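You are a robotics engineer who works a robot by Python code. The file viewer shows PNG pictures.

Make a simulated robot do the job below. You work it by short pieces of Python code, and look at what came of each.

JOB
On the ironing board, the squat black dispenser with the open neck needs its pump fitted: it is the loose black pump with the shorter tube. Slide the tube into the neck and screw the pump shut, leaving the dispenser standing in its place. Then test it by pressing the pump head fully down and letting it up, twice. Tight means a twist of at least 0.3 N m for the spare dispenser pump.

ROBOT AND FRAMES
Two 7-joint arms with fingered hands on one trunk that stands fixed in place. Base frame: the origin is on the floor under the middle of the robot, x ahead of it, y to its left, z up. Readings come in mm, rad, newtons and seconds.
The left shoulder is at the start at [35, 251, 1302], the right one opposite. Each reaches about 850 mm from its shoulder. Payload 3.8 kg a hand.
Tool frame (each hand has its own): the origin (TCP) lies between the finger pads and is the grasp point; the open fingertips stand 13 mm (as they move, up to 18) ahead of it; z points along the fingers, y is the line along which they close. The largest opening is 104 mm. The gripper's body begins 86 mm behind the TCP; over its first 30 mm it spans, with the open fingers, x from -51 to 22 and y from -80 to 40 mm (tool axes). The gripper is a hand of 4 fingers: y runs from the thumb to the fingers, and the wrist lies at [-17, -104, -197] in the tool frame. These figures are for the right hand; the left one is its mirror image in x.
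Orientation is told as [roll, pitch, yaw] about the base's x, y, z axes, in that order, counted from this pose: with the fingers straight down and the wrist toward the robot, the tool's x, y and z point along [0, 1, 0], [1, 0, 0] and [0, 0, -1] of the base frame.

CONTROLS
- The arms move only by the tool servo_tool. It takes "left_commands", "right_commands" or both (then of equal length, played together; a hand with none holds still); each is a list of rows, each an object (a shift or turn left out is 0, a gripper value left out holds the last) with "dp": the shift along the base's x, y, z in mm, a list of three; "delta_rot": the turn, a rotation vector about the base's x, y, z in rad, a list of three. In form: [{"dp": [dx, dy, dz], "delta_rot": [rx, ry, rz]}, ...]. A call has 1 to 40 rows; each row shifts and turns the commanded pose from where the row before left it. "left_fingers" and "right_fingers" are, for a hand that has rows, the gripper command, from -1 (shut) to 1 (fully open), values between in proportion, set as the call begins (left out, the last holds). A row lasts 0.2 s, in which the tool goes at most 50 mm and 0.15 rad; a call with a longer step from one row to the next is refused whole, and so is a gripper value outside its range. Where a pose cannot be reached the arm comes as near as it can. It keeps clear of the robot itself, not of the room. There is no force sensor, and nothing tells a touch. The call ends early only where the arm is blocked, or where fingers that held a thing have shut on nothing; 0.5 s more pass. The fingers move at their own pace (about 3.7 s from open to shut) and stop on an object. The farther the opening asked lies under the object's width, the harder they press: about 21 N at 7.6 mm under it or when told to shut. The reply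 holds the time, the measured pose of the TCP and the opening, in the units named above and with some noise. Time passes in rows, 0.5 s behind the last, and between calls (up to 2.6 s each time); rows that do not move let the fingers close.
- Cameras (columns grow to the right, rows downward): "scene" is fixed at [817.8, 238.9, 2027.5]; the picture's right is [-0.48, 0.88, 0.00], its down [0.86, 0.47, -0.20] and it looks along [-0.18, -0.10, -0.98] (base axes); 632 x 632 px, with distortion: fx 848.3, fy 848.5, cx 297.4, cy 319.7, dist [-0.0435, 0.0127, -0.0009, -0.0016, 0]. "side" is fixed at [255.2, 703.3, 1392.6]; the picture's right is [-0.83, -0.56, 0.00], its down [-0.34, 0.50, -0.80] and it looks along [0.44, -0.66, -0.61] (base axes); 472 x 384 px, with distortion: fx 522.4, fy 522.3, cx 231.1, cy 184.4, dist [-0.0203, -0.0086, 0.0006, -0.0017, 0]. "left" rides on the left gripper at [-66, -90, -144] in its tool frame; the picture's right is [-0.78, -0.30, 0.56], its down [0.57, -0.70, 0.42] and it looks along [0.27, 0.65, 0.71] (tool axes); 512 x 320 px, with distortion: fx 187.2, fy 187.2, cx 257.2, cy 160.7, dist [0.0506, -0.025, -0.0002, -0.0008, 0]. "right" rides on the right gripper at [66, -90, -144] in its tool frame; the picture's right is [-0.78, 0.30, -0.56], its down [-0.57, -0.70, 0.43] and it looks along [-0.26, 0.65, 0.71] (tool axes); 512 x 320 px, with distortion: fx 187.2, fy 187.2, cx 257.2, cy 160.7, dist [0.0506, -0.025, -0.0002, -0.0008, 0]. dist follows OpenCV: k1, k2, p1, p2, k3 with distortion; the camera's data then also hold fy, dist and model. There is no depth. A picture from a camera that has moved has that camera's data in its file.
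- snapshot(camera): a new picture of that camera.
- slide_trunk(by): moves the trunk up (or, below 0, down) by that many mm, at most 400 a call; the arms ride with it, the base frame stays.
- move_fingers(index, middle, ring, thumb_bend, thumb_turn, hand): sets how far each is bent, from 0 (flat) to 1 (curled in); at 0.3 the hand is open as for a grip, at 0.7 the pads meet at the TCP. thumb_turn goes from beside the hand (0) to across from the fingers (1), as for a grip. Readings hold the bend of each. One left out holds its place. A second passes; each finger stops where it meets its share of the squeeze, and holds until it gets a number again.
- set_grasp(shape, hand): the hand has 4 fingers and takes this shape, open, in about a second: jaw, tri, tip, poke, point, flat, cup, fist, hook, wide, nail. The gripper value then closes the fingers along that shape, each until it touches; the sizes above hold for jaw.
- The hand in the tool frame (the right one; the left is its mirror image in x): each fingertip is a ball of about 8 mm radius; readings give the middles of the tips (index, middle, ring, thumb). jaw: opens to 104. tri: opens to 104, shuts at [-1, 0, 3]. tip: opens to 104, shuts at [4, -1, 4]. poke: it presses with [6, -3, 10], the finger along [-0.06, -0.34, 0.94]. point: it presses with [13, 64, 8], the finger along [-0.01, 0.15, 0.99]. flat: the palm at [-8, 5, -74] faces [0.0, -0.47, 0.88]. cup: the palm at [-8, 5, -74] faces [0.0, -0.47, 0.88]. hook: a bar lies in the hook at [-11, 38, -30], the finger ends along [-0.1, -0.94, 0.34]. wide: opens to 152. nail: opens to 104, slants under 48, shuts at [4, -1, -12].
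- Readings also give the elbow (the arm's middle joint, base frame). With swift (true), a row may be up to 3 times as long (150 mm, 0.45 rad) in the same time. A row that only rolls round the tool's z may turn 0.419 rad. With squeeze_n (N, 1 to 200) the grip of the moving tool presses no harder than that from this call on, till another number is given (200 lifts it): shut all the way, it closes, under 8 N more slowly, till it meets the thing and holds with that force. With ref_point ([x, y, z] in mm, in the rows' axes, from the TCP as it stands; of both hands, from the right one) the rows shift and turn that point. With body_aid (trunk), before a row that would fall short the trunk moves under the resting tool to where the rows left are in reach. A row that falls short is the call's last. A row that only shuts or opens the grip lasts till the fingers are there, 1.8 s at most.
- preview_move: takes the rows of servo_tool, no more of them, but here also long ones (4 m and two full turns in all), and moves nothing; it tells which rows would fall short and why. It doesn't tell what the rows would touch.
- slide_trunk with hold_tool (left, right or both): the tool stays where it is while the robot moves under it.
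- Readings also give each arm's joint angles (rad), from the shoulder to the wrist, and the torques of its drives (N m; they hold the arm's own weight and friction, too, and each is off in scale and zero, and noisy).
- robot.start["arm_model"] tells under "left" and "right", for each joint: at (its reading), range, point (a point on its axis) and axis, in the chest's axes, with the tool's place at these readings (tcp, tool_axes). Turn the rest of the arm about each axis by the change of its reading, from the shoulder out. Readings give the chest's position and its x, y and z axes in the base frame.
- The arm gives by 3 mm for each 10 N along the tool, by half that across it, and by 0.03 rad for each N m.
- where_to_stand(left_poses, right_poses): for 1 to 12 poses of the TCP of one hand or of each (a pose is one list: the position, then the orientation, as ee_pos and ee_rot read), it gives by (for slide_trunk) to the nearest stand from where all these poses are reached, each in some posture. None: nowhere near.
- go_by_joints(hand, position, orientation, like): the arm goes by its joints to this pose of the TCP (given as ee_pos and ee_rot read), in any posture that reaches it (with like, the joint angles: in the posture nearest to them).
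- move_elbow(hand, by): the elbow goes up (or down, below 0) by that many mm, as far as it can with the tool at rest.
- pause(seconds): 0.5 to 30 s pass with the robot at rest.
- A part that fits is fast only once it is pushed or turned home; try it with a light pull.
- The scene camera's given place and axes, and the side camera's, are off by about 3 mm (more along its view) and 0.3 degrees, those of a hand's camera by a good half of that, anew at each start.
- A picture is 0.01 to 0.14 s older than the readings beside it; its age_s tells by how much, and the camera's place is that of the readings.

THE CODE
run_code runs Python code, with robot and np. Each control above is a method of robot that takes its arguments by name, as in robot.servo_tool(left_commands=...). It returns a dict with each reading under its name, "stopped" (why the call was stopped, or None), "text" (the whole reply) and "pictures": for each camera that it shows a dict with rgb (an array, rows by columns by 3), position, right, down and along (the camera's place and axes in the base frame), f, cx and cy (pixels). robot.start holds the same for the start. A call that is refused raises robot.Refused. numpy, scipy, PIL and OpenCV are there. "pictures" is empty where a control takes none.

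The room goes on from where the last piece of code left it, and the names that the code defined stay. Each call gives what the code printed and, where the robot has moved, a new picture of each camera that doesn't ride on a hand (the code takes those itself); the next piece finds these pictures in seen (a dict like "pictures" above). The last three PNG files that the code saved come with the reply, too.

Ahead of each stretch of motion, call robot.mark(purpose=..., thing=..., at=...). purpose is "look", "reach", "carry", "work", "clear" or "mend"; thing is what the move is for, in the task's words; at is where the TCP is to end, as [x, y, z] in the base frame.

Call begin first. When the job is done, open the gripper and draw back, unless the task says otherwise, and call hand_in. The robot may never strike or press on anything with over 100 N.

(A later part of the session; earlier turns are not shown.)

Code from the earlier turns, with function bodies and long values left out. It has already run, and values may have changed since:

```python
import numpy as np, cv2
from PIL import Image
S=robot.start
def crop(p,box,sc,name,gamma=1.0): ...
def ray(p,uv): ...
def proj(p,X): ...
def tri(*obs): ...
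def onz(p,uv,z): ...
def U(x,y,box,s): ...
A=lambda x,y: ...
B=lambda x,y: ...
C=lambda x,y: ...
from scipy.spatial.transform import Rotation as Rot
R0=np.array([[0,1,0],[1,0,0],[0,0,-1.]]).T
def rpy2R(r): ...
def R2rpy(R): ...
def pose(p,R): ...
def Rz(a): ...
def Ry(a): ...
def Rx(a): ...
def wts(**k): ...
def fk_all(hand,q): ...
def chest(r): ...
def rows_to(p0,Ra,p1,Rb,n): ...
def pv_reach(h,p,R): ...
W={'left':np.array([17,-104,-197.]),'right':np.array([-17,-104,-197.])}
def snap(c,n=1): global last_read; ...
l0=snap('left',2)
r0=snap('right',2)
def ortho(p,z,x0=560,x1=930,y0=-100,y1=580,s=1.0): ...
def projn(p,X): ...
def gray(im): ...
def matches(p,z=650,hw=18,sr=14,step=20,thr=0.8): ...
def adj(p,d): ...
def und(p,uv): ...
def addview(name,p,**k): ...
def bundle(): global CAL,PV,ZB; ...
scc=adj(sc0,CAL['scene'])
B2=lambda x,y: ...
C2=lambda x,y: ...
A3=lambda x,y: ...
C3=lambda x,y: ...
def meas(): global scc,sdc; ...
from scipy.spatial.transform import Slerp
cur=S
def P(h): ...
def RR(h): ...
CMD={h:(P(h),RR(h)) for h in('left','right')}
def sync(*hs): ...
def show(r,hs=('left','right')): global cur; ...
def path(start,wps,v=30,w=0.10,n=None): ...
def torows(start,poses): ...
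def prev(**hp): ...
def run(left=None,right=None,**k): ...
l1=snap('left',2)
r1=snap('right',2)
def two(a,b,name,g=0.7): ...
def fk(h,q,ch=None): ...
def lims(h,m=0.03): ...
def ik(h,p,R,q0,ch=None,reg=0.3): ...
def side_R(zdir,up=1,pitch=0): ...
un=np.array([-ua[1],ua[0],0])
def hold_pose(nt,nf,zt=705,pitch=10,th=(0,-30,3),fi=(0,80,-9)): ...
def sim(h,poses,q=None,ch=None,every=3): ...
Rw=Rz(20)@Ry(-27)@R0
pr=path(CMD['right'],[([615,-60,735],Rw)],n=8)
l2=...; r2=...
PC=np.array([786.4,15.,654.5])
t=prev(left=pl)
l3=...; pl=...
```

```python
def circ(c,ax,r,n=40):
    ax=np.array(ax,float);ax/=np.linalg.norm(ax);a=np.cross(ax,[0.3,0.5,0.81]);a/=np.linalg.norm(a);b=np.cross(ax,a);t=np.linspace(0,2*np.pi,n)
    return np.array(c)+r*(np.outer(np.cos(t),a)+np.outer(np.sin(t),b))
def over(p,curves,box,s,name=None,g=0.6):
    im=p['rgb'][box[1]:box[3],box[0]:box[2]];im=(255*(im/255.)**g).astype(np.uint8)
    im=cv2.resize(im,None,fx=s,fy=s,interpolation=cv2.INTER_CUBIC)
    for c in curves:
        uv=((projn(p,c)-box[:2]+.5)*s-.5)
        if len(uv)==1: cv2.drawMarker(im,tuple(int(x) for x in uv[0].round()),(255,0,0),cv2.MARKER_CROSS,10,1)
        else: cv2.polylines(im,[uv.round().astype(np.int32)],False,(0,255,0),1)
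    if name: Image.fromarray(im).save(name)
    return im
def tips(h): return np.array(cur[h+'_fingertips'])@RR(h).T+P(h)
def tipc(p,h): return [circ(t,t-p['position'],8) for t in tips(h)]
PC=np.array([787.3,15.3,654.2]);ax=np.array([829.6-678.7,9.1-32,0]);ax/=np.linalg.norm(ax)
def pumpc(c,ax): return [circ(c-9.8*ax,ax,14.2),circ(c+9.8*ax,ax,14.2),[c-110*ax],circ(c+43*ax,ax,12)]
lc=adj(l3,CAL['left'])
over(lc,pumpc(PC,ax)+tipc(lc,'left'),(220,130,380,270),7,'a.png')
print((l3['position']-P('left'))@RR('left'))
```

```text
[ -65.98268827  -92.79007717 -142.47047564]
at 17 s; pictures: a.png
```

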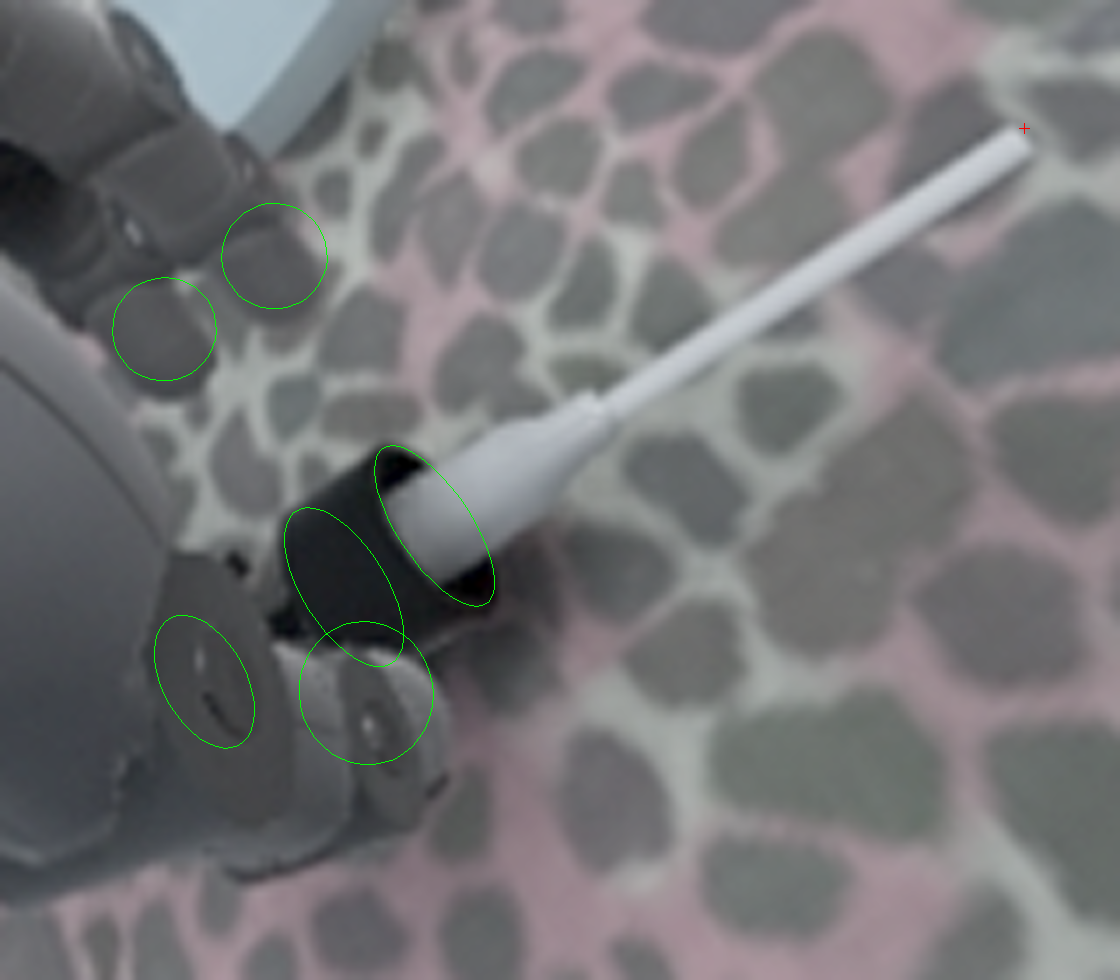

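```python
for i in range(4):
    p=robot.snapshot(camera='left')['pictures']['left'];print(p['position'],p['along'])
for r_,n in [(S['pictures']['left'],'left'),(S['pictures']['right'],'right')]:
    Rt=rpy2R(S[n+'_ee_rot']);print(((r_['position']-S[n+'_ee_pos'])@Rt).round(1),(np.array([r_['right'],r_['down'],r_['along']])@Rt).round(4))
print((np.array([l3['right'],l3['down'],l3['along']])@RR('left')).round(4))
r=robot.preview_move(left_commands=[{'dp':[0,0,0]}]);print(r['text']);print(tips('left').round(1))
print((np.array(cur['left_fingertips'])@CMD['left'][1].T+CMD['left'][0]).round(1))
print(fk('left',cur['left_joint angles'],chest(cur))[0])
```

```text
[702.6 120.3 831.2] [ 0.2786 -0.6835 -0.6747]
[702.6 120.3 831.2] [ 0.2786 -0.6835 -0.6747]
[702.6 120.3 831.2] [ 0.2786 -0.6835 -0.6747]
[702.6 120.3 831.2] [ 0.2786 -0.6835 -0.6747]
[ -63.9  -89.1 -142. ] [[-0.7752 -0.294   0.5591]
 [ 0.5719 -0.7026  0.4235]
 [ 0.2682  0.648   0.7128]]
[  64.   -89.9 -143.5] [[-0.7777  0.2954 -0.555 ]
 [-0.5702 -0.7033  0.4245]
 [-0.265   0.6466  0.7154]]
[[-0.7752 -0.2962  0.5579]
 [ 0.5727 -0.7021  0.4231]
 [ 0.2663  0.6476  0.714 ]]
every row is in reach
left fingertips at the last pose, as now bent (base frame): [[760.0, -12.0, 694.0], [781.0, -15.0, 698.0], [797.0, 24.0, 757.0], [778.0, 52.0, 696.0]]
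[[761.8 -13.  692.3]
 [782.3 -15.4 696.3]
 [797.6  22.6 756. ]
 [779.3  50.8 695.4]]
[[759.  -12.5 693.4]
 [779.5 -15.  697.6]
 [794.4  23.  757.4]
 [776.8  51.2 696.5]]
[772.83863956  17.45110664 702.92606794]
at 17 s; pictures: scene, side
```

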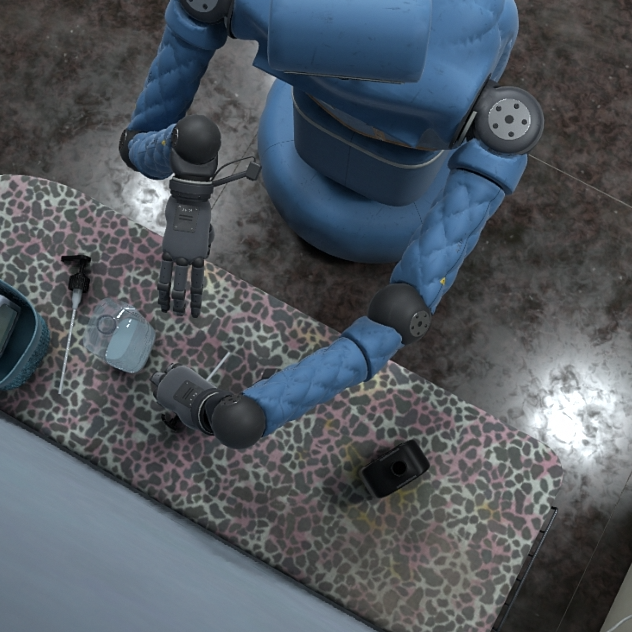

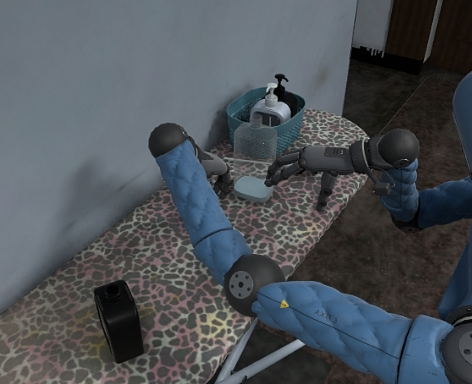

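```python
def orth(M):
    u,_,vt=np.linalg.svd(M);return u@vt
MT={'left':(np.array([-66,-90,-144.]),orth(np.array([[-0.776,-0.2955,0.557],[0.5715,-0.7027,0.4238],[0.2662,0.6474,0.7141]]).T)),
    'right':(np.array([66,-90,-144.]),orth(np.array([[-0.776,0.2955,-0.557],[-0.5715,-0.7027,0.4238],[-0.2662,0.6474,0.7141]]).T))}
def tcp(h,p=None):
    p=p or robot.snapshot(camera=h)['pictures'][h]
    R=orth(np.array([p['right'],p['down'],p['along']]).T)@MT[h][1].T
    return p['position']-R@MT[h][0],R
def sync(*hs):
    for h in hs or ('left','right'): CMD[h]=tcp(h)
def tips(h):
    p,R=tcp(h);return np.array(cur[h+'_fingertips'])@R.T+p
def rep(h):
    p,R=tcp(h);print(h,'cam tcp',p.round(1),'err',(p-CMD[h][0]).round(1),np.degrees(Rot.from_matrix(R@CMD[h][1].T).as_rotvec()).round(2))
rep('left');print(tips('left').round(1))
for pic,h,rd in [(l0,'left',[345.5,365.5,1049.1]),(r0,'right',[587.2,-107,1002.9]),(l1,'left',[627.8,190.5,793.1]),(r1,'right',[587.4,-109,723.3]),(l2,'left',[699.1,109.9,777.3]),(r2,'right',[612.8,-59.6,737.3])]: print((tcp(h,pic)[0]-rd).round(1))
sync('left')
RG=Rz(-98.6)@R0@Ry(7)
pG=PC-RG@np.array([0.3,0,3.8])
pl=path(CMD['left'],[(pG+[-2,0,18],RG),(pG,RG)],v=12)
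t=prev(left=pl);print(pG,t)
if 'short' not in t:
    run(left=pl);rep('left')
    l4=snap('left',2);lc=adj(l4,CAL['left'])
    over(lc,pumpc(PC,ax)+tipc(lc,'left'),(220,110,390,270),6,'a.png')
```

```text
left cam tcp [775.7  21.3 696.9] err [ 3.3  2.3 -2.6] [0.18 0.47 0.23]
[[762.4 -10.2 690.8]
 [782.9 -12.7 694.8]
 [798.2  25.2 754.6]
 [779.9  53.5 694. ]]
[ 1.   2.5 -1.7]
[-0.1 -1.8 -0.7]
[ 0.9 -0.1 -0.6]
[-1.3  0.2  0.6]
[ 0.2 -0.1 -3.3]
[ 0.5 -0.5 -0.8]
[786.54768755  15.41377656 657.93511457] every row is in reach
left fingertips at the last pose, as now bent (base frame): [[770.0, -17.0, 655.0], [790.0, -21.0, 659.0], [808.0, 17.0, 718.0], [790.0, 46.0, 657.0]]
t 18.9 stopped None
left [785.7, 13.1, 661.6] [  7.3   0.1 -98.7] w 49.4 q [1.869, -0.016, -0.74, 0.642, 1.332, -1.527, -1.246] elbow [516.7, 224.9, 800.9] 
   bend [0.51, 0.51, 0.95, 0.51, 1.0] tips [[-10.2, 32.9, 4.7], [10.8, 32.9, 3.4], [29.2, -6.7, -54.4], [0.0, -32.5, 3.0]] tq [17.04, -0.71, 4.99, 3.43, 0.93, 0.25, 0.1]
chest [183.3, -0.8, 848.6] [0.4786, -0.0002, 0.8781] [0.0, 756.0]
  * left joints allow a turn about the tool's z of [0.0, -2.269]
left err [-0.8 -2.3  3.7] [ 0.07 -0.29 -0.12]
left cam tcp [785.7  13.9 659.1] err [-0.9 -1.5  1.2] [-0.01 -0.17 -0.1 ]
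at 19 s; pictures: scene, side, a.png
```

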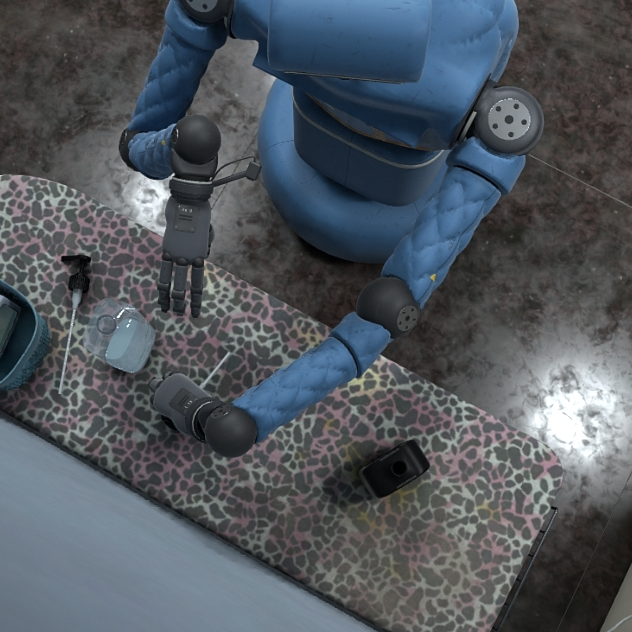

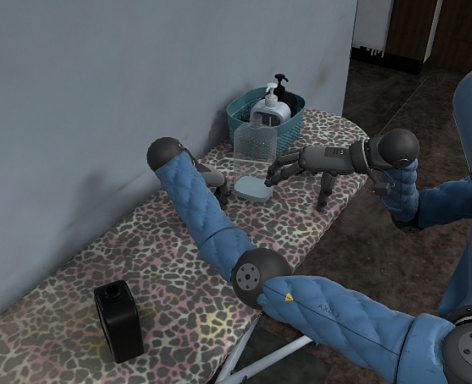

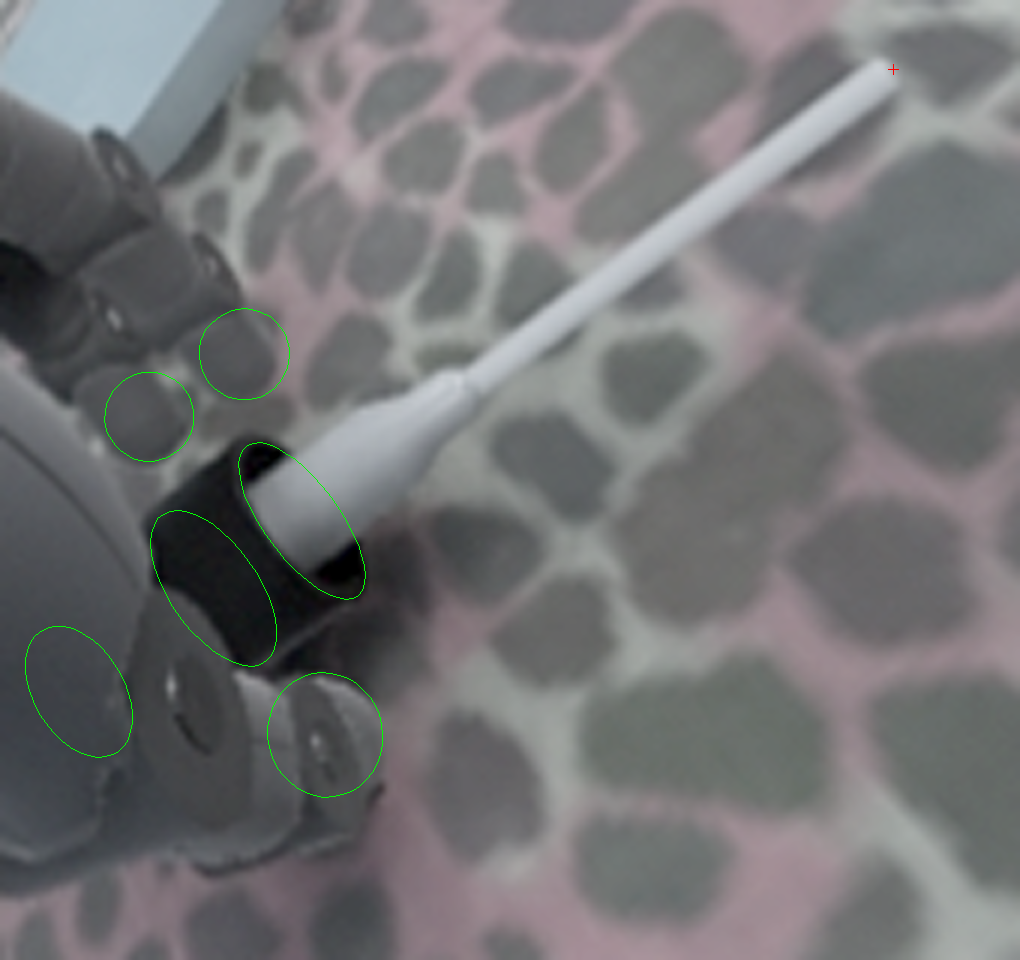

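```python
def hold(h,n): return [CMD[h]]*n
p,R=CMD['left']
pl=[(p+[0.5,0.7,-1.2],R)]+[(p+[1,1.4,-2.4],R)]*6
run(left=pl,left_fingers=-1,squeeze_n=12);rep('left')
l5=snap('left',2);lc=adj(l5,CAL['left'])
over(lc,pumpc(PC,ax)+tipc(lc,'left'),(220,110,390,270),6,'a.png')
r5=snap('right',2);crop(r5,(170,100,290,190),8,'b.png',.6)
```

```text
t 20.7 stopped None
left [785.6, 14.2, 658.4] [  7.3   0.1 -98.7] w 25.2 q [1.866, -0.012, -0.74, 0.644, 1.33, -1.525, -1.248] elbow [517.4, 225.5, 800.5] 
   bend [0.61, 0.59, 0.98, 0.6, 1.0] tips [[-9.0, 19.9, 3.6], [10.8, 21.8, 4.8], [29.4, -7.0, -59.4], [0.3, -22.7, 3.0]] tq [17.52, -0.77, 4.84, 3.55, 0.91, 0.29, 0.09]
chest [183.3, -0.8, 848.6] [0.4786, -0.0002, 0.878] [0.0, 756.0]
  * left joints allow a turn about the tool's z of [0.0, -2.269]
left err [-1.9 -2.6  2.9] [ 0.07 -0.29 -0.12]
left cam tcp [785.   15.  656.7] err [-2.6 -1.8  1.2] [-0.09 -0.31 -0.07]
at 21 s; pictures: scene, side, a.png, b.png
```

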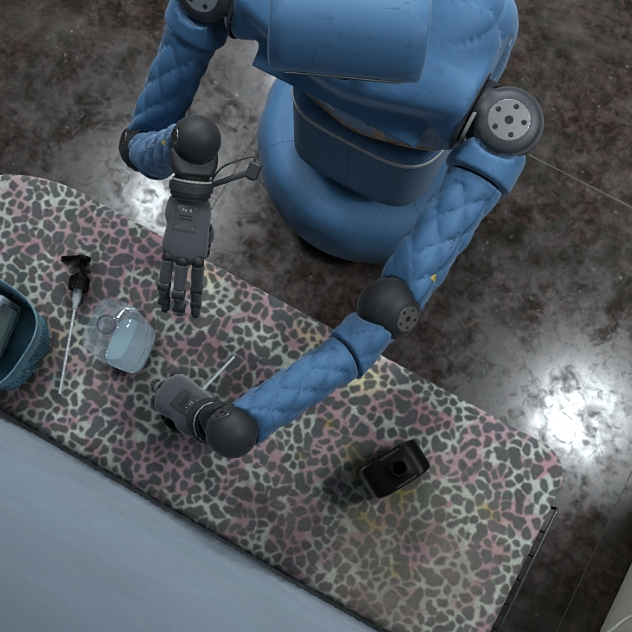

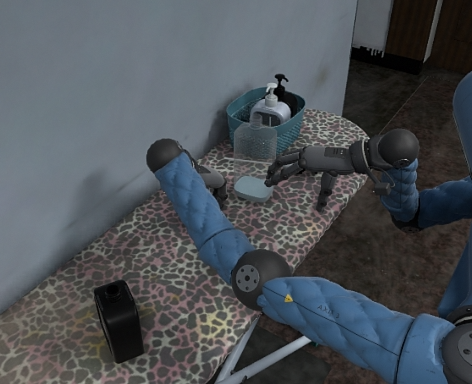

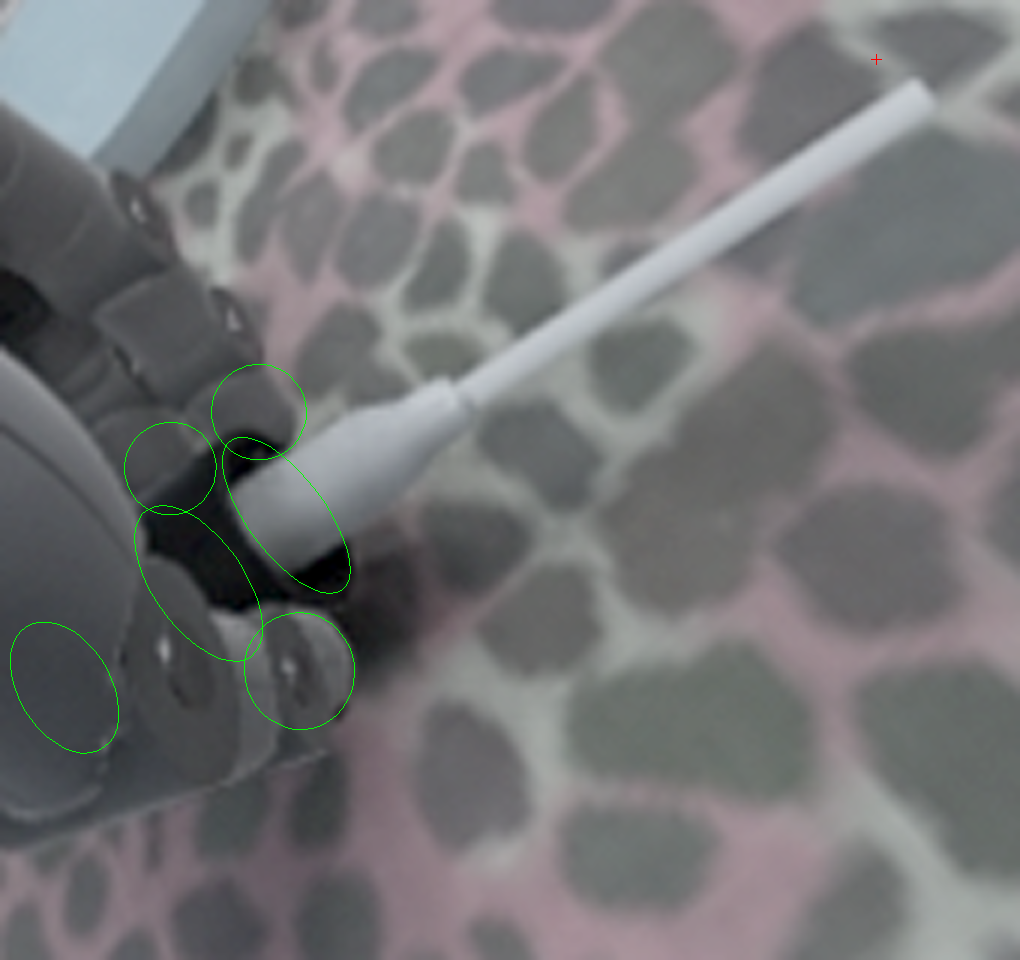

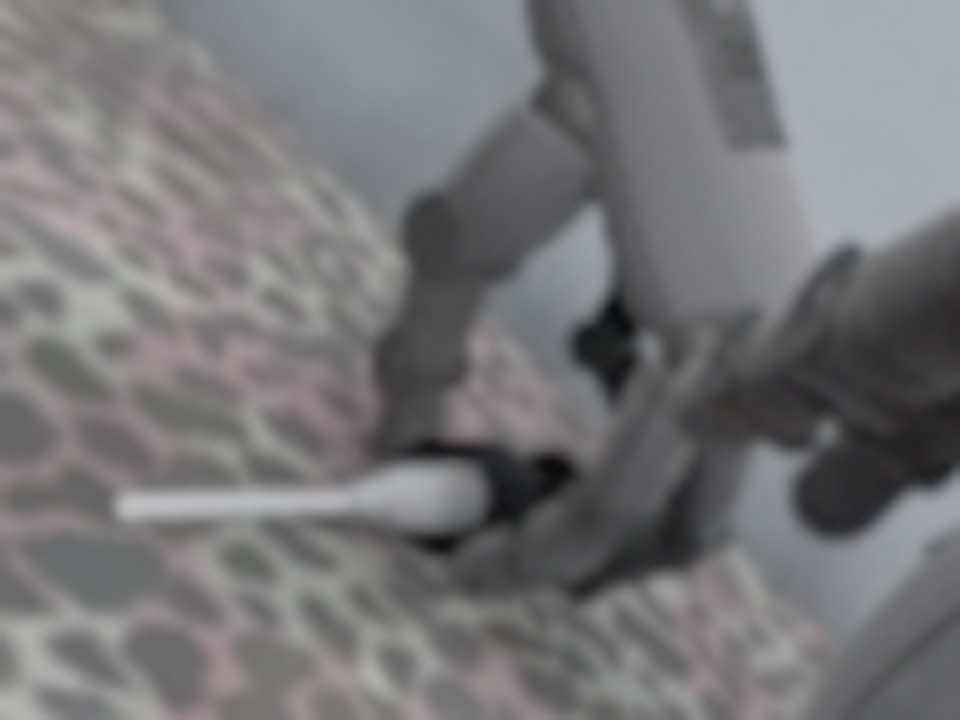

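```python
rc=adj(r5,CAL['right']);s5=adj(seen['scene'],CAL['scene'])
Lc=lambda x,y:U(x,y,(220,110),6);Rc=lambda x,y:U(x,y,(170,100),8)
T,e=tri((lc,Lc(925,92)),(rc,Rc(116,508)));print(T,e)
M,e=tri((lc,Lc(463,394)),(rc,Rc(352,499)));print(M,e)
pt,Rt=tcp('left');a=(M-T)/np.linalg.norm(M-T);print(a,T+108.5*a,(T+108.5*a-pt)@Rt)
tip_t=(T-pt)@Rt;col_t=np.array([1.5,-0.9,3.0]);ax_t=(col_t-tip_t)/np.linalg.norm(col_t-tip_t);print(tip_t,ax_t,np.linalg.norm(col_t-tip_t))
def align(a,b):
    v=np.cross(a,b);return Rot.from_rotvec(v/np.linalg.norm(v)*np.arctan2(np.linalg.norm(v),a@b)).as_matrix()
def ins_R(zd):
    R=side_R(zd);return align(R@ax_t,np.array([0,0,1.]))@R
NB=np.array([718.2,353.5,766.1]);CH=chest(cur)
sync('left')
for zd in [-29,-15]:
    RI=ins_R(zd);pA=NB+[0,0,25]-RI@tip_t
    sl=Slerp([0,1],Rot.from_matrix([Rt,RI]))
    pl=path(CMD['left'],[(pt+[-8,6,35],sl(.04).as_matrix()),([745,150,810],sl(.45).as_matrix()),([724,290,888],sl(.85).as_matrix()),(pA,RI)],v=30)
    print(len(pl),prev(left=pl+path(pl[-1],[(pA-[0,0,130],RI)])))
    q=sim('left',pl);q=sim('left',path(pl[-1],[(pA-[0,0,130],RI)]),q)
```

```text
[680.3  43.9 660.2] [1.1, 1.1]
[743.4  27.5 659.1] [0.1, 0.1]
[ 0.96770719 -0.25151185 -0.0168697 ] [785.29622988  16.61096402 658.36963783] [ 0.28824472 -1.64469366 -1.5991298 ]
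[-106.50842898  -12.79208469  -17.17013366] [0.97729871 0.10760382 0.18250655] 110.51731403030418
19 every row is in reach
left fingertips at the last pose, as now bent (base frame): [[710.0, 333.0, 765.0], [707.0, 335.0, 785.0], [665.0, 393.0, 789.0], [729.0, 371.0, 769.0]]
   0 0.0 [ 1.84  0.02 -0.73  0.73  1.33 -1.54 -1.21] [[518.0, 235.0, 792.0], [784.0, 121.0, 866.0]]
   3 0.0 [ 1.76  0.21 -0.66  1.2   1.34 -1.53 -1.11] [[510.0, 297.0, 767.0], [732.0, 164.0, 916.0]]
   6 0.0 [ 1.64  0.41 -0.5   1.54  1.4  -1.47 -1.2 ] [[483.0, 365.0, 741.0], [675.0, 249.0, 938.0]]
   9 0.0 [ 1.51  0.56 -0.3   1.71  1.51 -1.38 -1.41] [[449.0, 412.0, 717.0], [632.0, 331.0, 940.0]]
   12 0.0 [ 1.37  0.62 -0.06  1.74  1.67 -1.32 -1.71] [[420.0, 434.0, 695.0], [605.0, 407.0, 929.0]]
   15 0.0 [ 1.27  0.6   0.19  1.66  1.85 -1.35 -2.07] [[403.0, 436.0, 674.0], [592.0, 484.0, 900.0]]
   18 0.0 [ 1.25  0.58  0.34  1.53  1.98 -1.45 -2.32] [[400.0, 433.0, 668.0], [592.0, 538.0, 872.0]]
   0 0.0 [ 1.23  0.57  0.34  1.53  1.98 -1.45 -2.34] [[397.0, 432.0, 663.0], [592.0, 538.0, 863.0]]
   3 0.0 [ 1.09  0.52  0.39  1.52  1.99 -1.49 -2.48] [[374.0, 418.0, 628.0], [592.0, 538.0, 794.0]]
   6 0.0 [ 1.    0.48  0.42  1.48  1.99 -1.52 -2.61] [[358.0, 407.0, 609.0], [592.0, 538.0, 742.0]]
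19 every row is in reach
left fingertips at the last pose, as now bent (base frame): [[715.0, 332.0, 765.0], [712.0, 333.0, 785.0], [657.0, 379.0, 789.0], [724.0, 374.0, 769.0]]
   0 0.0 [ 1.84  0.02 -0.74  0.74  1.33 -1.54 -1.21] [[518.0, 235.0, 792.0], [784.0, 121.0, 867.0]]
   3 0.0 [ 1.76  0.21 -0.68  1.22  1.32 -1.52 -1.07] [[510.0, 297.0, 767.0], [727.0, 158.0, 919.0]]
   6 0.0 [ 1.65  0.42 -0.54  1.6   1.32 -1.45 -1.11] [[483.0, 367.0, 744.0], [663.0, 236.0, 943.0]]
   9 0.0 [ 1.51  0.59 -0.36  1.81  1.37 -1.33 -1.26] [[446.0, 420.0, 721.0], [611.0, 311.0, 945.0]]
   12 0.0 [ 1.34  0.68 -0.12  1.9   1.48 -1.19 -1.52] [[407.0, 450.0, 697.0], [576.0, 380.0, 933.0]]
   15 0.0 [ 1.16  0.67  0.16  1.88  1.67 -1.13 -1.91] [[376.0, 452.0, 663.0], [555.0, 451.0, 902.0]]
   18 0.0 [ 1.1   0.61  0.34  1.79  1.82 -1.17 -2.21] [[368.0, 440.0, 643.0], [551.0, 503.0, 872.0]]
   0 0.0 [ 1.08  0.59  0.35  1.79  1.82 -1.17 -2.23] [[365.0, 438.0, 638.0], [551.0, 503.0, 863.0]]
   3 0.0 [ 0.93  0.51  0.41  1.78  1.85 -1.2  -2.4 ] [[338.0, 416.0, 602.0], [551.0, 503.0, 794.0]]
   6 0.0 [ 0.84  0.45  0.43  1.74  1.87 -1.23 -2.54] [[320.0, 399.0, 582.0], [551.0, 503.0, 742.0]]
at 21 s; pictures: scene, side
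```

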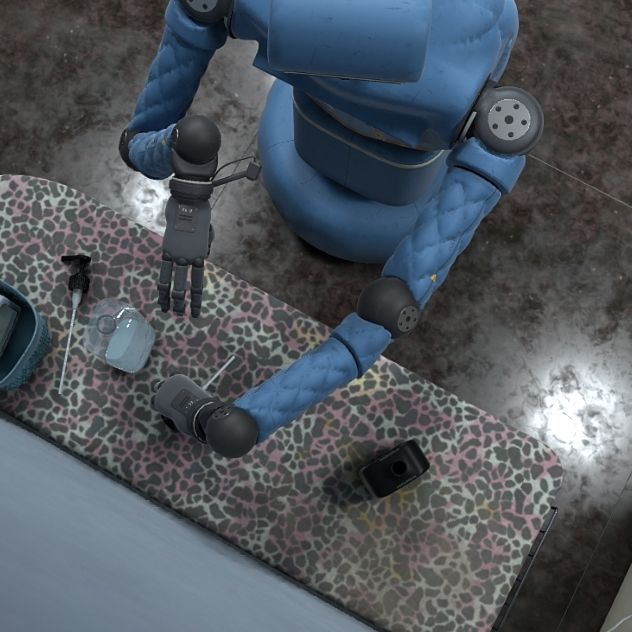

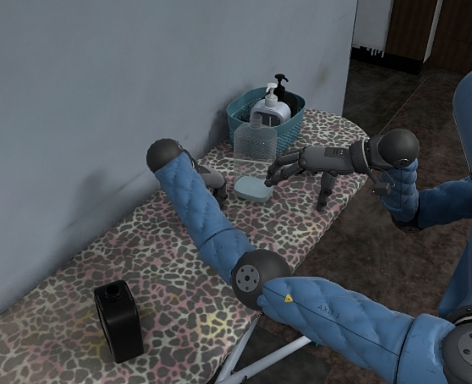

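```python
robot.mark(purpose='reach',thing='squat black dispenser',at=[695,358,706])
show(robot.move_fingers(index=0.1,middle=0.1,ring=0.1,thumb_bend=0.42,hand='right'))
```

```text
t 22.0 stopped None
left [785.6, 14.3, 658.3] [  7.3   0.1 -98.7] w 25.6 q [1.866, -0.012, -0.74, 0.644, 1.33, -1.525, -1.248] elbow [515.7, 226.9, 800.5] 
   bend [0.61, 0.6, 1.0, 0.6, 1.0] tips [[-8.4, 19.0, 4.4], [11.7, 21.3, 3.7], [29.7, -4.5, -64.0], [0.3, -22.7, 3.0]] tq [17.62, -1.12, 5.24, 3.3, 0.94, 0.28, 0.07]
right [613.0, -59.9, 735.1] [  0.4 -26.9  19.8] w 117.1 q [1.19, 0.182, -0.583, 2.429, 0.188, -1.817, 0.506] elbow [420.8, -294.4, 611.7] 
   bend [0.13, 0.12, 0.11, 0.35, 0.98] tips [[14.9, 82.1, -10.8], [-10.8, 89.3, -5.7], [-37.0, 85.1, -12.2], [1.8, -48.9, 1.7]] tq [11.28, -1.49, 4.07, 3.24, -0.45, 1.06, 0.08]
chest [183.3, -0.8, 848.6] [0.4786, -0.0002, 0.878] [0.0, 756.0]
at 22 s; pictures: scene, side
```

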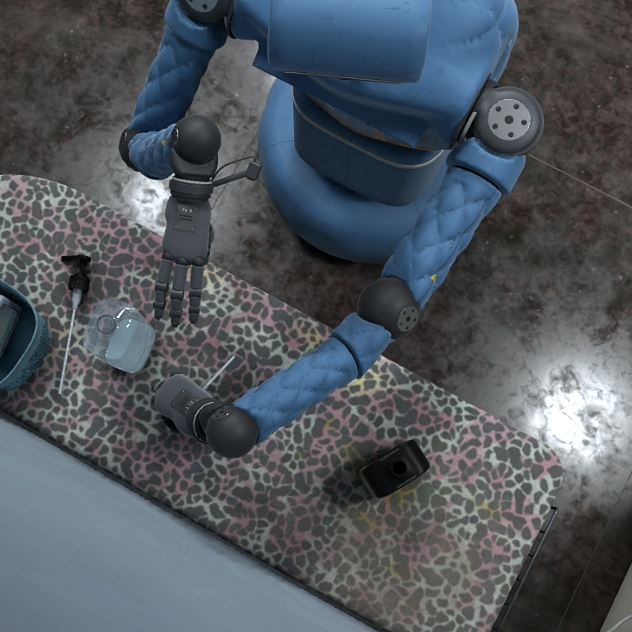

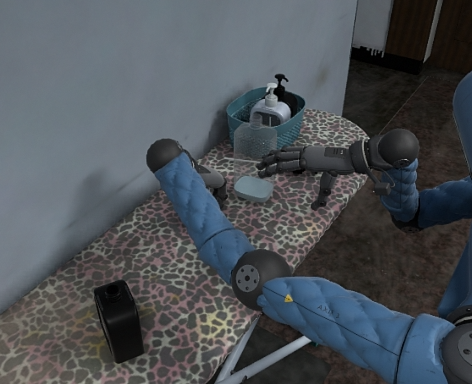

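```python
l6=snap('left',2);lc=adj(l6,CAL['left'])
pt,Rt=tcp('left')
over(lc,pumpc(pt+Rt@col_t,Rt@ax_t)+tipc(lc,'left'),(220,110,390,270),6,'a.png')
r6=snap('right',2);crop(r6,(170,100,290,190),8,'b.png',.6)
```

```text
at 22 s; pictures: a.png, b.png
```

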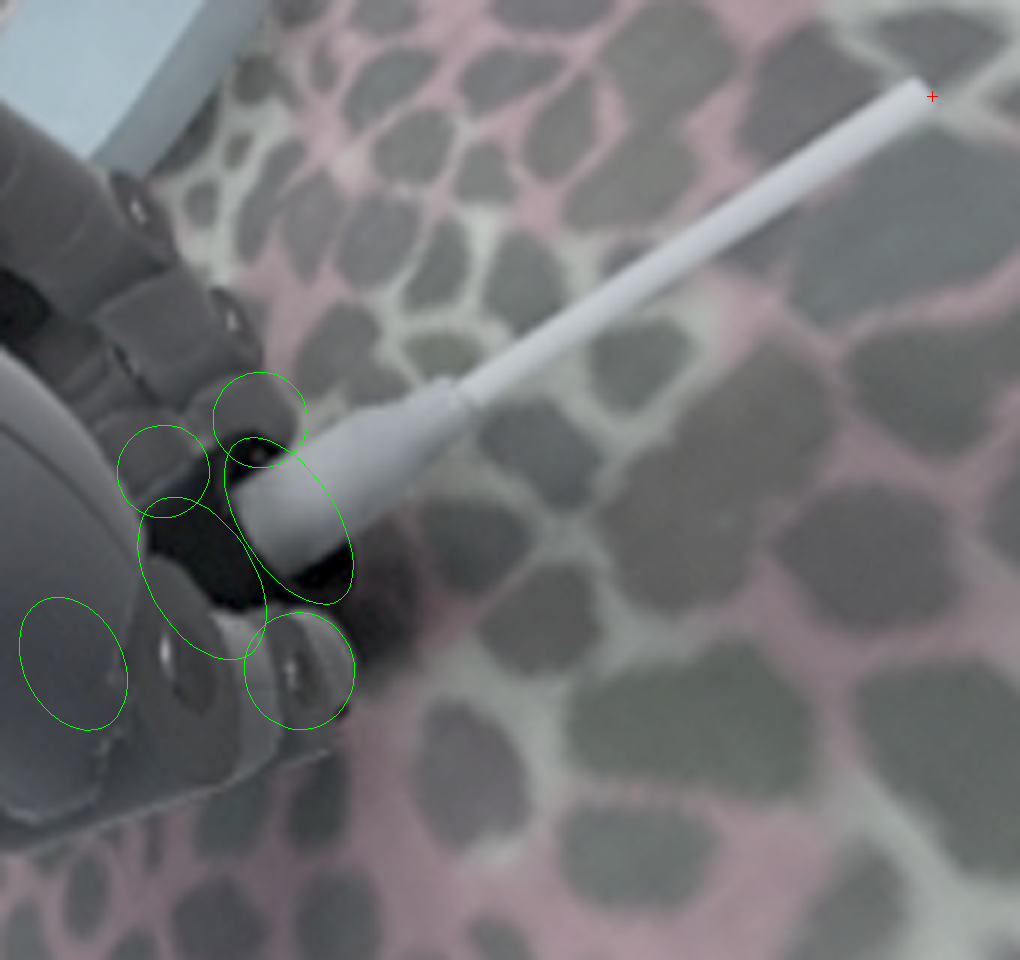

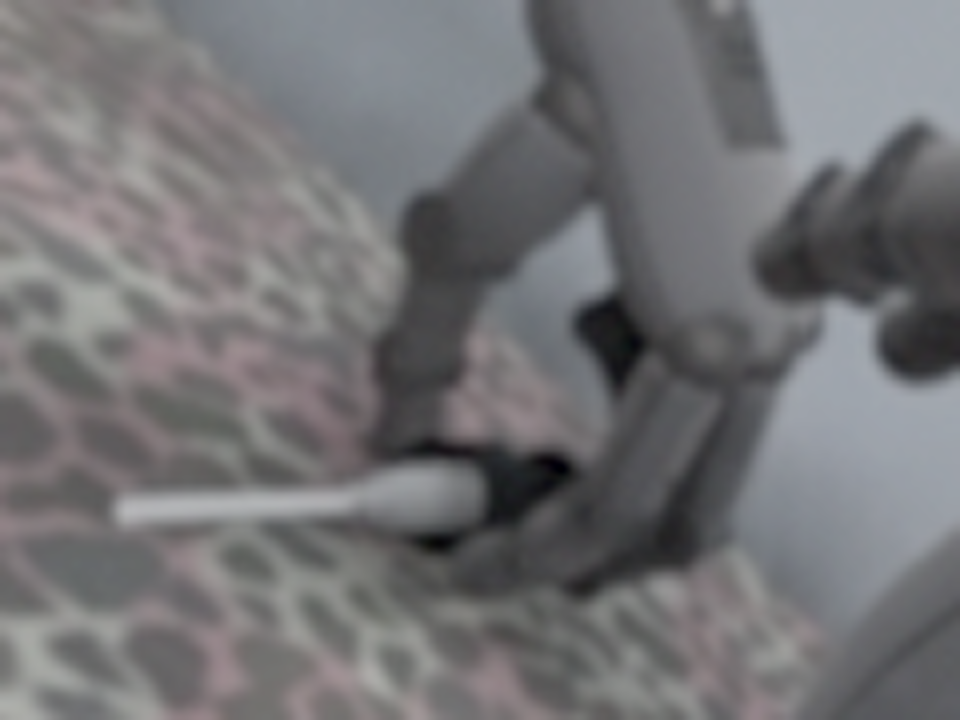

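```python
print([onz(scc,A(*u),660).round() for u in [(400,353),(470,385),(500,420),(440,560),(400,572),(305,500)]])
sync()
RI=ins_R(-27);pA=NB+[0,0,28]-RI@tip_t
sl=Slerp([0,1],Rot.from_matrix([Rt,RI]))
pl=path(CMD['left'],[(pt+[-8,6,35],sl(.04).as_matrix()),([745,150,810],sl(.45).as_matrix()),([724,290,890],sl(.85).as_matrix()),(pA,RI)],n=21)
pH,RH=hold_pose(-13,11,zt=706,th=(0,-36,3),fi=(0,73,-3),pitch=12);print(pH)
pr=path(CMD['right'],[(pH-75*un+[0,0,10],RH)],n=16)
pl=pl+[pl[-1]]*3;pr=hold('right',8)+pr
print(prev(left=pl,right=pr))
for (a,Ra),(b,Rb) in list(zip(pl,pr))[::2]:
    print((a+Ra@tip_t).round(),(a+Ra@MT['left'][0]).round(),'|',(b+Rb@[-37,92,-12]).round(),(b+Rb@MT['right'][0]).round(),(b+Rb@W['right']).round())
```

```text
[array([ 710., -139.,  660.]), array([ 707., -107.,  660.]), array([714., -88., 660.]), array([775., -80., 660.]), array([788., -92., 660.]), array([ 781., -141.,  660.])]
[698.55087706 357.29433907 706.62373507]
every row is in reach
left fingertips at the last pose, as now bent (base frame): [[711.0, 334.0, 899.0], [708.0, 335.0, 918.0], [658.0, 392.0, 921.0], [728.0, 372.0, 902.0]]
right fingertips at the last pose, as now bent (base frame): [[740.0, 266.0, 733.0], [747.0, 264.0, 707.0], [740.0, 253.0, 683.0], [615.0, 306.0, 717.0]]
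[678.  45. 668.] [712. 119. 799.] | [698. -69. 788.] [454. -48. 824.] [ 448. -139.  865.]
[670.  56. 695.] [691. 134. 826.] | [698. -69. 788.] [454. -48. 824.] [ 448. -139.  865.]
[664.  84. 712.] [666. 170. 839.] | [698. -69. 788.] [454. -48. 824.] [ 448. -139.  865.]
[662. 122. 724.] [645. 216. 845.] | [698. -69. 788.] [454. -48. 824.] [ 448. -139.  865.]
[664. 161. 735.] [630. 263. 845.] | [699. -63. 786.] [456. -42. 826.] [ 450. -134.  864.]
[670. 195. 747.] [620. 304. 843.] | [707. -30. 777.] [467. -12. 833.] [ 461. -108.  856.]
[678. 227. 760.] [616. 343. 839.] | [716.  11. 764.] [481.  23. 838.] [474. -76. 844.]
[689. 260. 772.] [617. 382. 833.] | [725.  54. 749.] [495.  56. 840.] [485. -42. 828.]
[701. 295. 783.] [623. 421. 823.] | [732. 100. 733.] [508.  89. 838.] [495.  -6. 809.]
[712. 333. 791.] [632. 463. 810.] | [738. 148. 716.] [521. 121. 833.] [503.  34. 788.]
[718. 353. 794.] [637. 484. 802.] | [743. 198. 699.] [534. 154. 824.] [510.  78. 765.]
[718. 353. 794.] [637. 484. 802.] | [746. 242. 686.] [543. 183. 813.] [514. 117. 745.]
at 22 s; pictures: scene, side
```

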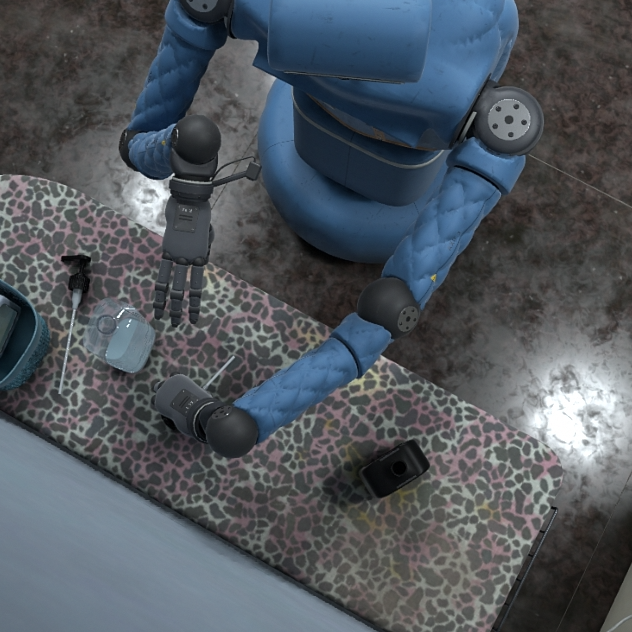

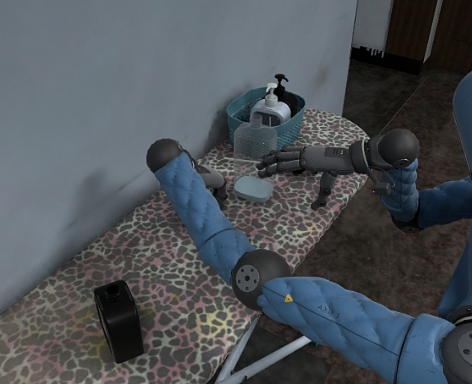

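```python
robot.mark(purpose='carry',thing='loose black pump with the shorter tube',at=[float(x) for x in pA.round()])
run(left=pl,right=pr);rep('left');rep('right')
l7=snap('left',3);r7=snap('right',3);two(l7,r7,'a.png',.6)
```

```text
t 28.0 stopped None
left [715.8, 355.0, 904.2] [ 100.2   -6.  -117.7] w 26.3 q [1.239, 0.62, 0.293, 1.557, 1.997, -1.375, -2.316] elbow [392.3, 447.4, 669.4] 
   bend [0.62, 0.6, 1.0, 0.6, 1.0] tips [[-8.4, 19.0, 4.4], [10.9, 20.9, 3.5], [30.2, -4.4, -65.3], [0.3, -22.7, 3.0]] tq [11.9, 6.47, 3.42, 2.92, 1.03, 0.75, 0.06]
right [662.5, 290.7, 715.7] [ 77.8  -0.1 -13.5] w 128.8 q [1.447, -0.199, -1.244, 1.475, -0.188, -0.908, 2.447] elbow [454.5, -161.3, 670.4] 
   bend [0.09, 0.1, 0.11, 0.32, 0.98] tips [[15.0, 85.1, -13.4], [-10.7, 93.4, -8.4], [-37.0, 85.1, -12.2], [0.4, -57.1, 1.2]] tq [14.03, -6.25, 6.76, 4.88, -0.71, 0.78, -0.12]
chest [182.8, 0.4, 848.5] [0.4785, 0.0016, 0.8781] [0.0, 756.0]
  * left joints allow a turn about the tool's z of [4.189, -2.793]
  * right joints allow a turn about the tool's z of [1.745, -0.873]
left err [0.5 1.2 1.5] [ 0.36  0.22 -0.21]
right err [ 0.3 -1.  -0.9] [-0.2  -0.01 -0.02]
left cam tcp [717.  354.3 903.9] err [1.7 0.6 1.2] [ 0.46  0.1  -0.32]
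right cam tcp [661.5 291.8 715.7] err [-0.7  0.1 -1. ] [-0.3  -0.05 -0.06]
at 28 s; pictures: scene, side, a.png
```

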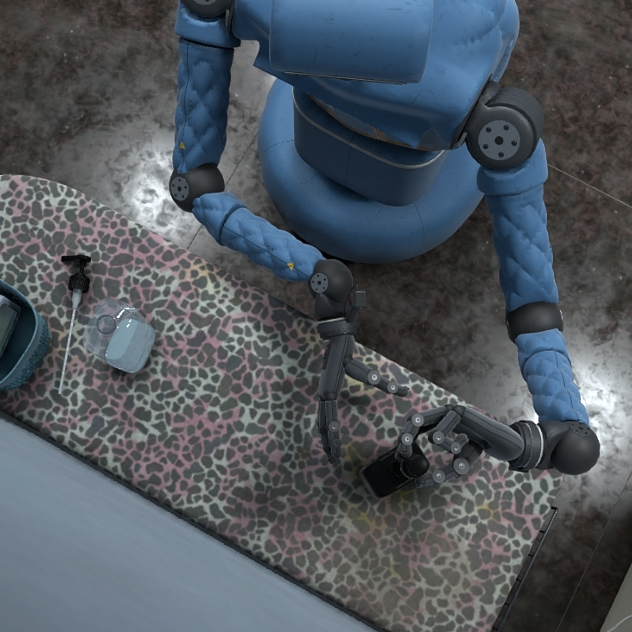

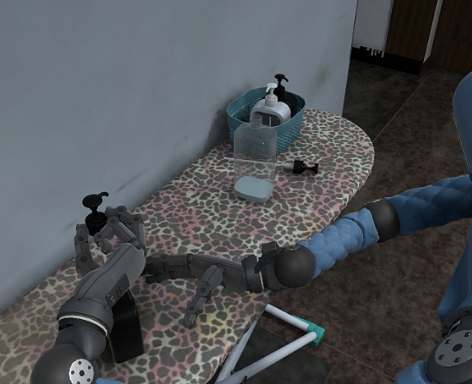

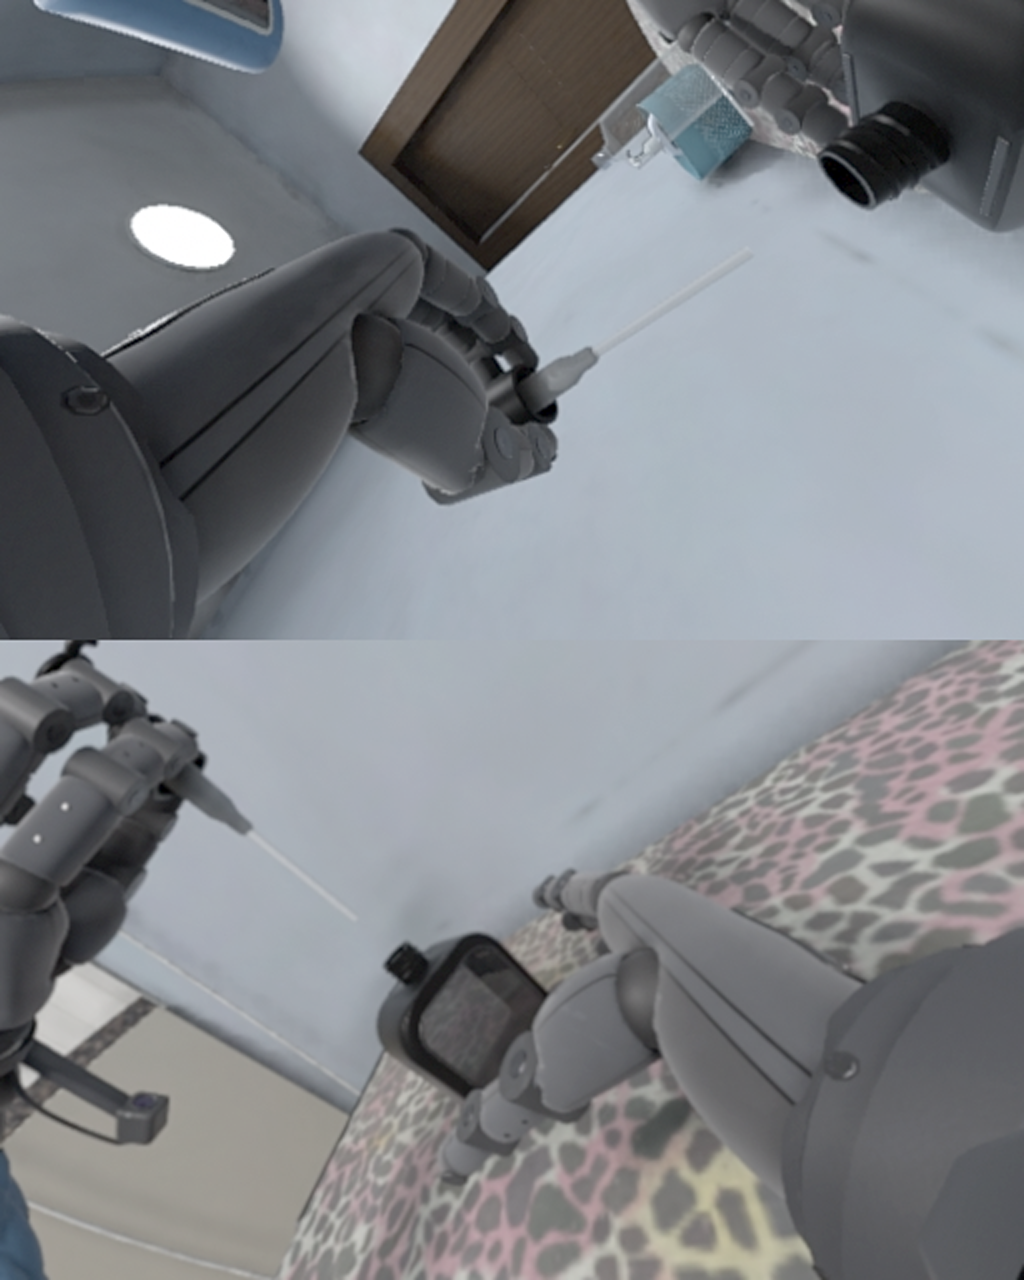

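```python
addview('right',r7,z=640);bundle();meas()
lc=adj(l7,CAL['left']);rc=adj(r7,CAL['right'])
def botc(N,ua=ua):
    un=np.array([-ua[1],ua[0],0]);c=np.r_[N[:2],0]
    o=[circ(N,[0,0,1],11),circ(N-[0,0,18.5],[0,0,1],11)]
    for z in [640,725]: o.append([c+a*ua+n*un+[0,0,z] for a,n in [(-46.5,-23),(0,-27.5),(46.5,-23),(46.5,23),(0,27.5),(-46.5,23),(-46.5,-23)]])
    return o
pt,Rt=tcp('left')
over(rc,botc(NB)+pumpc(pt+Rt@col_t,Rt@ax_t)+tipc(rc,'right')+[[lc['position']],[lc['position']-[0,0,20]]],(40,30,310,280),4,'a.png')
over(lc,botc(NB)[:2]+pumpc(pt+Rt@col_t,Rt@ax_t),(250,20,512,230),4,'b.png')
sync('right')
for nt,nf,pi in [(-10,8,12),(-12,8,12),(-12,11,12),(-13,11,12),(-14,12,12),(-12,8,16),(-12,11,16),(-13,11,16)]:
    p,R=hold_pose(nt,nf,zt=706,th=(0,-34,3),fi=(0,75,-5),pitch=pi)
    print(nt,nf,pi,p.round(1),prev(right=path(CMD['right'],[(p,R)],v=14)).split('\n')[0][:130])
```

```text
right 121
z 640.4968822180235 +- 0.4094334947507544 rms 0.49788651341410045
{'scene': array([ 2.5,  3.7, -1. , -3.5, -3.6, -0.3]), 'side': array([ 1.2, -0.4, -2.4, -1.3, -3.2, -0.1]), 'left': array([-0.7, -1.2,  2.7, -0.6,  3.3,  0. ]), 'right': array([ 0.3, -0.2, -4.3,  0.2,  2.9, -0.2])}
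neck (array([717.9, 351.9, 766.7]), [0.2, 0.2])
tip (array([678.4,  30.8, 654.9]), [0.0, 0.0])
collar (array([786.8,  14.1, 656.3]), [0.1, 0.1])
head (array([829.1,   7.9, 656.4]), [1.1, 1.1])
-10 8 12 [697.7 359.3 706.6] right hand would fall short: row 8 (row 8: joint 2 at its end (1 is at the shoulder); short by 3.0 mm and 0.0 rad; no clear postur
-12 8 12 [696.9 358.1 706.6] every row is in reach
-12 11 12 [697.2 358.9 706.6] every row is in reach
-13 11 12 [696.8 358.3 706.6] every row is in reach
-14 12 12 [696.5 358.  706.6] every row is in reach
-12 8 16 [696.9 358.1 706.8] right hand would fall short: row 8 (row 8: joint 2 at its end (1 is at the shoulder); short by 3.0 mm and 0.0 rad; no clear postur
-12 11 16 [697.2 358.9 706.8] every row is in reach
-13 11 16 [696.8 358.4 706.8] every row is in reach
at 28 s; pictures: scene, side, a.png, b.png
```

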